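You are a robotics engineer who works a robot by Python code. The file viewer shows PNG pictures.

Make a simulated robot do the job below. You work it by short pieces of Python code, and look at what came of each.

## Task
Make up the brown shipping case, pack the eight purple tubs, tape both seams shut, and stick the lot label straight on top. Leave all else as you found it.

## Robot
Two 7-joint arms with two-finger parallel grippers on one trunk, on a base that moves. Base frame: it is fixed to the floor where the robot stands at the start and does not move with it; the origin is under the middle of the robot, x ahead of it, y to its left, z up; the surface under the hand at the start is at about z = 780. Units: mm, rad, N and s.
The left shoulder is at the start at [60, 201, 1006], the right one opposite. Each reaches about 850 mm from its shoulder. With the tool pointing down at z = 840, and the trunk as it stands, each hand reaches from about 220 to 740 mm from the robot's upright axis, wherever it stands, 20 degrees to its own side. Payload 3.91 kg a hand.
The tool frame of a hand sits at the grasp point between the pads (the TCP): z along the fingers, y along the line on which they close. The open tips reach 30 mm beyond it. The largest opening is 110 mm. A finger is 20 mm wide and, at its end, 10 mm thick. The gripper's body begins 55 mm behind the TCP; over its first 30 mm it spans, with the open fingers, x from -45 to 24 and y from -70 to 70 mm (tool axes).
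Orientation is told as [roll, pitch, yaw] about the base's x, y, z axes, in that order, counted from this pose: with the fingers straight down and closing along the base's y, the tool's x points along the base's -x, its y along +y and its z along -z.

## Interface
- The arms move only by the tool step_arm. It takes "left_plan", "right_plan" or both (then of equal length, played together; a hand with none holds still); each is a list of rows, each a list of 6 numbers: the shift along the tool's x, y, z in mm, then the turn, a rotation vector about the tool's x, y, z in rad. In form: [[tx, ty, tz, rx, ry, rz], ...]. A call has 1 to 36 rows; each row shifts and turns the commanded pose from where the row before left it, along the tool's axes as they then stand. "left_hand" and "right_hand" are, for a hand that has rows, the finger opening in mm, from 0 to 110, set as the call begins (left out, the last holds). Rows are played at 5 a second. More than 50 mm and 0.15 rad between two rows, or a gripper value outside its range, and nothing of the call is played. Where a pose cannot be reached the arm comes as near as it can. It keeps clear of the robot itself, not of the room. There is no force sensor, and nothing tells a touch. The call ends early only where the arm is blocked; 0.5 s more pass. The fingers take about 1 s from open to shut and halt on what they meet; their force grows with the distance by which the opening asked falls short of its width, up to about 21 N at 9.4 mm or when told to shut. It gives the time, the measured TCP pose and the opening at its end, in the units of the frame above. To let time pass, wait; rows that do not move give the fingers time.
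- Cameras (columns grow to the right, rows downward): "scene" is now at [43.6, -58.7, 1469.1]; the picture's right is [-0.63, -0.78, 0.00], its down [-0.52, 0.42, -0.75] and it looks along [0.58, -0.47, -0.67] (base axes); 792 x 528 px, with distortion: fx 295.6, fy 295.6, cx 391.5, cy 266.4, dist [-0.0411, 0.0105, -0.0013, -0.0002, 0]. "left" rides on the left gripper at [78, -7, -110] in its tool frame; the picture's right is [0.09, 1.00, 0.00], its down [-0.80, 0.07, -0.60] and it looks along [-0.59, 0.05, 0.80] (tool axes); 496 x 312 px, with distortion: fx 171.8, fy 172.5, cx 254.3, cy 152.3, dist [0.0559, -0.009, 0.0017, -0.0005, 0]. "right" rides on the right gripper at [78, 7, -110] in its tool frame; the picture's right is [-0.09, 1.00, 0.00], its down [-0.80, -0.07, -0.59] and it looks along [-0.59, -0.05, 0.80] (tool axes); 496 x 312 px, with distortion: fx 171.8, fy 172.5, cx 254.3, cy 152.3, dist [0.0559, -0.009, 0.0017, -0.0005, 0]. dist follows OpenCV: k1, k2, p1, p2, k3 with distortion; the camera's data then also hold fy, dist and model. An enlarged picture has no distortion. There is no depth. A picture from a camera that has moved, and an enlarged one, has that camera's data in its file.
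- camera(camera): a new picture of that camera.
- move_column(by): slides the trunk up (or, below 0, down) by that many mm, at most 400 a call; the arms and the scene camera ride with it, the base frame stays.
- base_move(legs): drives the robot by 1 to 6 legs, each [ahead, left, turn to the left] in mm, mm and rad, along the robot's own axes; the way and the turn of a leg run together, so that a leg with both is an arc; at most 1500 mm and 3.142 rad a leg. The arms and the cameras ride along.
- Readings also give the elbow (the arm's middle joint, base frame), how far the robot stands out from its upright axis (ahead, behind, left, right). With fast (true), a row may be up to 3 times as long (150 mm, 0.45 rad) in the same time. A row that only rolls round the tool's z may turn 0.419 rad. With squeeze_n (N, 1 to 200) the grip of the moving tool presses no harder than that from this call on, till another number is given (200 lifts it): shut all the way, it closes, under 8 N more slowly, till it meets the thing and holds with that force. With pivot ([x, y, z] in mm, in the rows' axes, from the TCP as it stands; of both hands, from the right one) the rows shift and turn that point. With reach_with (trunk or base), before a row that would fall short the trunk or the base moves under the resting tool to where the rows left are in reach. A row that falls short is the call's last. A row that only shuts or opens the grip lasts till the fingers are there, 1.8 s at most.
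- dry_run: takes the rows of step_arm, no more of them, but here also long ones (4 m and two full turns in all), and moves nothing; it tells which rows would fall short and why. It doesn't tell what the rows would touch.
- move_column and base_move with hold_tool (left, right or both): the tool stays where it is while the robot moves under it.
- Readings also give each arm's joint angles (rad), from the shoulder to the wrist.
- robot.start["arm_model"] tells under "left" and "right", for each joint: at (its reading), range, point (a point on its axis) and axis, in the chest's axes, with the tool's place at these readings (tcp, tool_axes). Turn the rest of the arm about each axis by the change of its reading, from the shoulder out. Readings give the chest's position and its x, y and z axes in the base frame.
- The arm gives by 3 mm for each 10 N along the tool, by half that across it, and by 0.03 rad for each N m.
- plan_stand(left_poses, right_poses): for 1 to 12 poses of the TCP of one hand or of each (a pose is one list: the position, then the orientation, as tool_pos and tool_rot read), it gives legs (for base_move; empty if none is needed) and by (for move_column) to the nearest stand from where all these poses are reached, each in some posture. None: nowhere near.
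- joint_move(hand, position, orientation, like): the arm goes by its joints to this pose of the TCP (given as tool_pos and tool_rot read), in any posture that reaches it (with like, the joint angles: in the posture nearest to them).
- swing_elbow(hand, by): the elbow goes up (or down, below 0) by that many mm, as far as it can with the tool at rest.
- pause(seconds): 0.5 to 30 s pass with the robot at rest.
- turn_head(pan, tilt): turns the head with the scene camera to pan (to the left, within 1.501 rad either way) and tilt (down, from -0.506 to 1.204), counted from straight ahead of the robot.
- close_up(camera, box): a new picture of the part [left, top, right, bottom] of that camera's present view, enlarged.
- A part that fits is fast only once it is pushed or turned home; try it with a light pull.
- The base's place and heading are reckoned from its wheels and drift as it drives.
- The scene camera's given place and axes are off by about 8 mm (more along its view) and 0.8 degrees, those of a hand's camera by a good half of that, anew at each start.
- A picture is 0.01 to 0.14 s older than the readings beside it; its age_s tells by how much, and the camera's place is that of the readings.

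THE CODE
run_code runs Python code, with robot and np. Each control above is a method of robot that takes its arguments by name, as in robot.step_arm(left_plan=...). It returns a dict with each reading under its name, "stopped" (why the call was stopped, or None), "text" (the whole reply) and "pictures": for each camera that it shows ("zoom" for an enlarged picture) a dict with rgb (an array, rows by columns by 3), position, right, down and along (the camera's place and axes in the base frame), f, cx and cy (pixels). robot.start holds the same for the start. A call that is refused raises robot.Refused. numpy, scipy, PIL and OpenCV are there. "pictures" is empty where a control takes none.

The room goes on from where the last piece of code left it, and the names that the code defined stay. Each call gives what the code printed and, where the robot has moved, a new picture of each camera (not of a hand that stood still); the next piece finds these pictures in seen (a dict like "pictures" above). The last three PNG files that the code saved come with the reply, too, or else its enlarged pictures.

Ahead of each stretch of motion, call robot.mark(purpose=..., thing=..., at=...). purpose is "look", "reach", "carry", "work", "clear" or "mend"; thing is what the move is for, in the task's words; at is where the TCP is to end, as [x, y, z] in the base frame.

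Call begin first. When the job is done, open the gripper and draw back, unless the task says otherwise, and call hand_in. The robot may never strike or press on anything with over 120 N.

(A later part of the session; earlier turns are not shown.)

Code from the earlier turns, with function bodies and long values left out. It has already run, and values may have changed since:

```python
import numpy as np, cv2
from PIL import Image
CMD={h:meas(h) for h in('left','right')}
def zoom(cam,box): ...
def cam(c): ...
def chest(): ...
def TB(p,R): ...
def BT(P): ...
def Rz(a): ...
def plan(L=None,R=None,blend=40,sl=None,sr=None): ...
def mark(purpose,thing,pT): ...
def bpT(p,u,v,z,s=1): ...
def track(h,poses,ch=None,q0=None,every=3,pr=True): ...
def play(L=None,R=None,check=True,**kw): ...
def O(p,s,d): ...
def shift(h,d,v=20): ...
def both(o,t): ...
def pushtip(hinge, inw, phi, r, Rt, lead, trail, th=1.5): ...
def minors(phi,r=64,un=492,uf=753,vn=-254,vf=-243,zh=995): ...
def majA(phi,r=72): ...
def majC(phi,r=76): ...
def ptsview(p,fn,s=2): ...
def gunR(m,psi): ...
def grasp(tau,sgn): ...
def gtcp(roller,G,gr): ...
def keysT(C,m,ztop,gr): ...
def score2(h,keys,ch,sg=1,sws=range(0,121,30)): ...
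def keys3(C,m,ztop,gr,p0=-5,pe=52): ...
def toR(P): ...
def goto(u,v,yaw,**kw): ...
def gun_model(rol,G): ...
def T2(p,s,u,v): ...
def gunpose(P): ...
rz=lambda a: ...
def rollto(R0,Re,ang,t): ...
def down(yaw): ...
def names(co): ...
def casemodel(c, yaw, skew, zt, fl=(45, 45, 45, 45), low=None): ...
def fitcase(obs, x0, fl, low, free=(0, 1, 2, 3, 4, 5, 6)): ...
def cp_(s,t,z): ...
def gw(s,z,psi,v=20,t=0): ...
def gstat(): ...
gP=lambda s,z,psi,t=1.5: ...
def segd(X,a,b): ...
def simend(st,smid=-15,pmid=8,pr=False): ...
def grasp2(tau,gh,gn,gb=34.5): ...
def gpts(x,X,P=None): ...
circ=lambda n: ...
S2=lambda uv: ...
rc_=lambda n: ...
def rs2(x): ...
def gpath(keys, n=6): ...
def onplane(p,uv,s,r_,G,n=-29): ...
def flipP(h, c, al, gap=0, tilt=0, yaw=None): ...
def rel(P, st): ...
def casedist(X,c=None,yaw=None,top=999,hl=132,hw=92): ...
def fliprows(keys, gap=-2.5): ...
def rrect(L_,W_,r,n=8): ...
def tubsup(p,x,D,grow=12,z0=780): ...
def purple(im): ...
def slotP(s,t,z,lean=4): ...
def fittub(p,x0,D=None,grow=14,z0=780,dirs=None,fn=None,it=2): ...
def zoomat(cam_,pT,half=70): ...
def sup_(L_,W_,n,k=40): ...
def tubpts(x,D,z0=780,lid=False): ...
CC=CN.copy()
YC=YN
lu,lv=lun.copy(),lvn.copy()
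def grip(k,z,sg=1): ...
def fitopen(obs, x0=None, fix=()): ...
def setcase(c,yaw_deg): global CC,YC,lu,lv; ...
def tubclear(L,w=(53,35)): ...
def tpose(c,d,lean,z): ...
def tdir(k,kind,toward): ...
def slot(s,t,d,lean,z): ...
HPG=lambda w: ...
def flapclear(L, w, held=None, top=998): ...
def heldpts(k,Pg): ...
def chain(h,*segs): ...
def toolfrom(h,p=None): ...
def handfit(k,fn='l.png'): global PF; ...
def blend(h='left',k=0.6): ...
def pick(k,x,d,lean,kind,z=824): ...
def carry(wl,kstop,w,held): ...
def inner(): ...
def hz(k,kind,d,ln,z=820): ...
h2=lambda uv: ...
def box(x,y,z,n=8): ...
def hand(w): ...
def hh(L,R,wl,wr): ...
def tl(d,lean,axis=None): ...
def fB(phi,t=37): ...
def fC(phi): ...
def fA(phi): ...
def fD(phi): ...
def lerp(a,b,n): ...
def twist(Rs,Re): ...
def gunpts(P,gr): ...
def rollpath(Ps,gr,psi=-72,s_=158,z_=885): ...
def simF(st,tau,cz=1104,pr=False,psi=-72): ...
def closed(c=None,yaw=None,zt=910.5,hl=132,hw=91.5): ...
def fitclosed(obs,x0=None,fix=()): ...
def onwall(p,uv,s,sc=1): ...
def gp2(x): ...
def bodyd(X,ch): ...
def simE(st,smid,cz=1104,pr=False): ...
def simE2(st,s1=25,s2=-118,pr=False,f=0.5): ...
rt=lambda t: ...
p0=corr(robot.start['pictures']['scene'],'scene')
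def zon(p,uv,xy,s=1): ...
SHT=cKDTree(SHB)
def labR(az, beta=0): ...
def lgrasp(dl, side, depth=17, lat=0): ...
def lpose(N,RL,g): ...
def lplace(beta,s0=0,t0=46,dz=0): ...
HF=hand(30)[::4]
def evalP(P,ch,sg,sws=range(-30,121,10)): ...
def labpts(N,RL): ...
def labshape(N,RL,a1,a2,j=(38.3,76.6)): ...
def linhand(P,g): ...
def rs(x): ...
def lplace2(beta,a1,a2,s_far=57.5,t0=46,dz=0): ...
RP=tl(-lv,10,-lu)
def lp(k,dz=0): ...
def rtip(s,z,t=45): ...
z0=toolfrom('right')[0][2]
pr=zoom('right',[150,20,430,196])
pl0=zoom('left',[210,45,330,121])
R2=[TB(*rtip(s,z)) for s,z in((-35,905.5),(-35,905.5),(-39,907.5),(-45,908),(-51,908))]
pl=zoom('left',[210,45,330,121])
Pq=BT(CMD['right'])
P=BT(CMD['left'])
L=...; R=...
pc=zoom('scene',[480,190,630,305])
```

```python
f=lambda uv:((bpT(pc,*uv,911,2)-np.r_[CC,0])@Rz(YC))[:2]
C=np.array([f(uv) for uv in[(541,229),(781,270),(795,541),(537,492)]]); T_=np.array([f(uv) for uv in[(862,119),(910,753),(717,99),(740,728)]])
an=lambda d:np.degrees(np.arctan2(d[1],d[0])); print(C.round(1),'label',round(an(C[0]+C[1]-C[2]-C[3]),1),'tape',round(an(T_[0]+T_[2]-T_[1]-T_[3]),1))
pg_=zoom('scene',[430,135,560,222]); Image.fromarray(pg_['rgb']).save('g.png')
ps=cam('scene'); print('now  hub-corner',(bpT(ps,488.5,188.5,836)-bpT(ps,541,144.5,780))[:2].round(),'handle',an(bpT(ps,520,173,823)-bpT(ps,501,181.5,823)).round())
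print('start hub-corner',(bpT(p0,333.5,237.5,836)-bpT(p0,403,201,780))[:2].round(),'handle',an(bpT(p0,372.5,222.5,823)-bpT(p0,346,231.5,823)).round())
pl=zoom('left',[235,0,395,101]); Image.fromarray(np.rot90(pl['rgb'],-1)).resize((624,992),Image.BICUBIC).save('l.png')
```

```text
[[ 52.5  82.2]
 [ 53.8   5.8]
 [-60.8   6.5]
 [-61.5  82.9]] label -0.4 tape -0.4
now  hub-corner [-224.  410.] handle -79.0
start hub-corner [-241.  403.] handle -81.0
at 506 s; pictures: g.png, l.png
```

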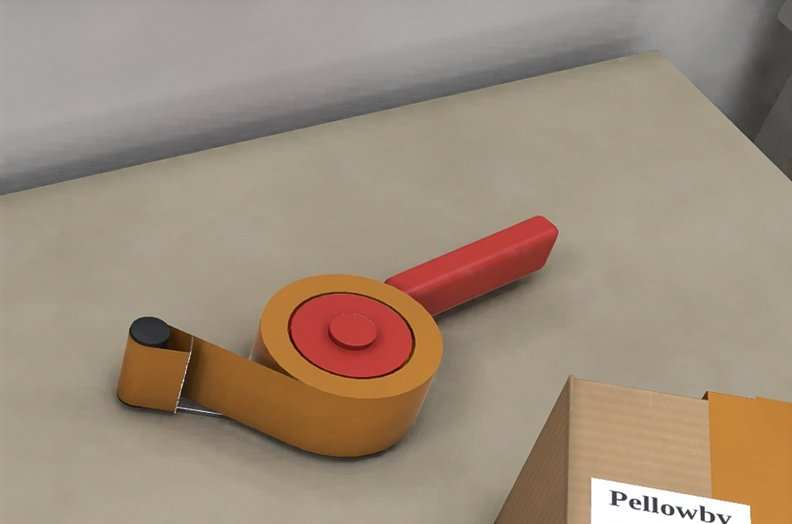

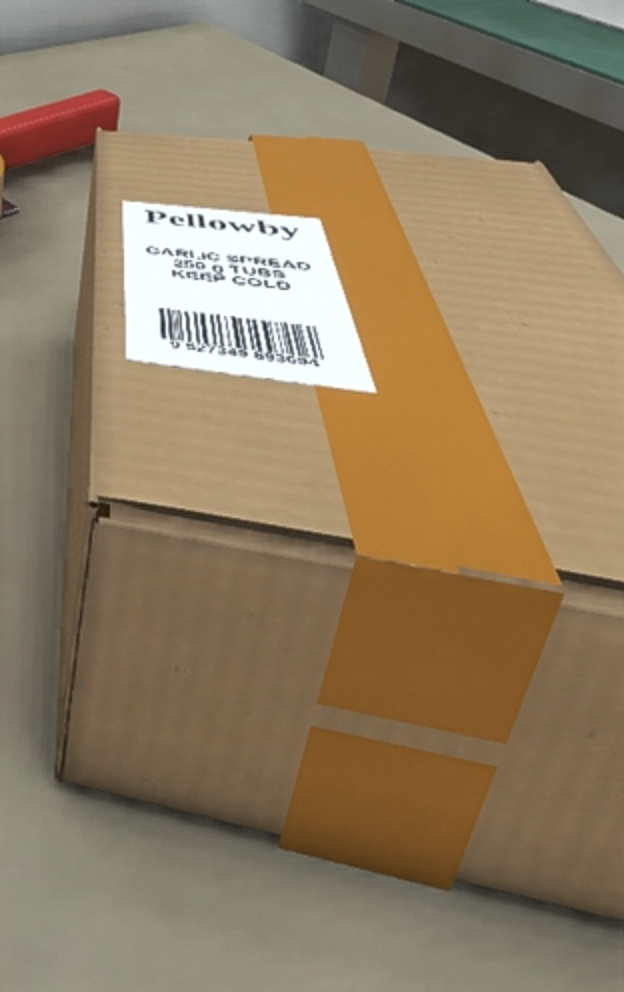

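Request:
hand_in()

```text
Handed in.
```

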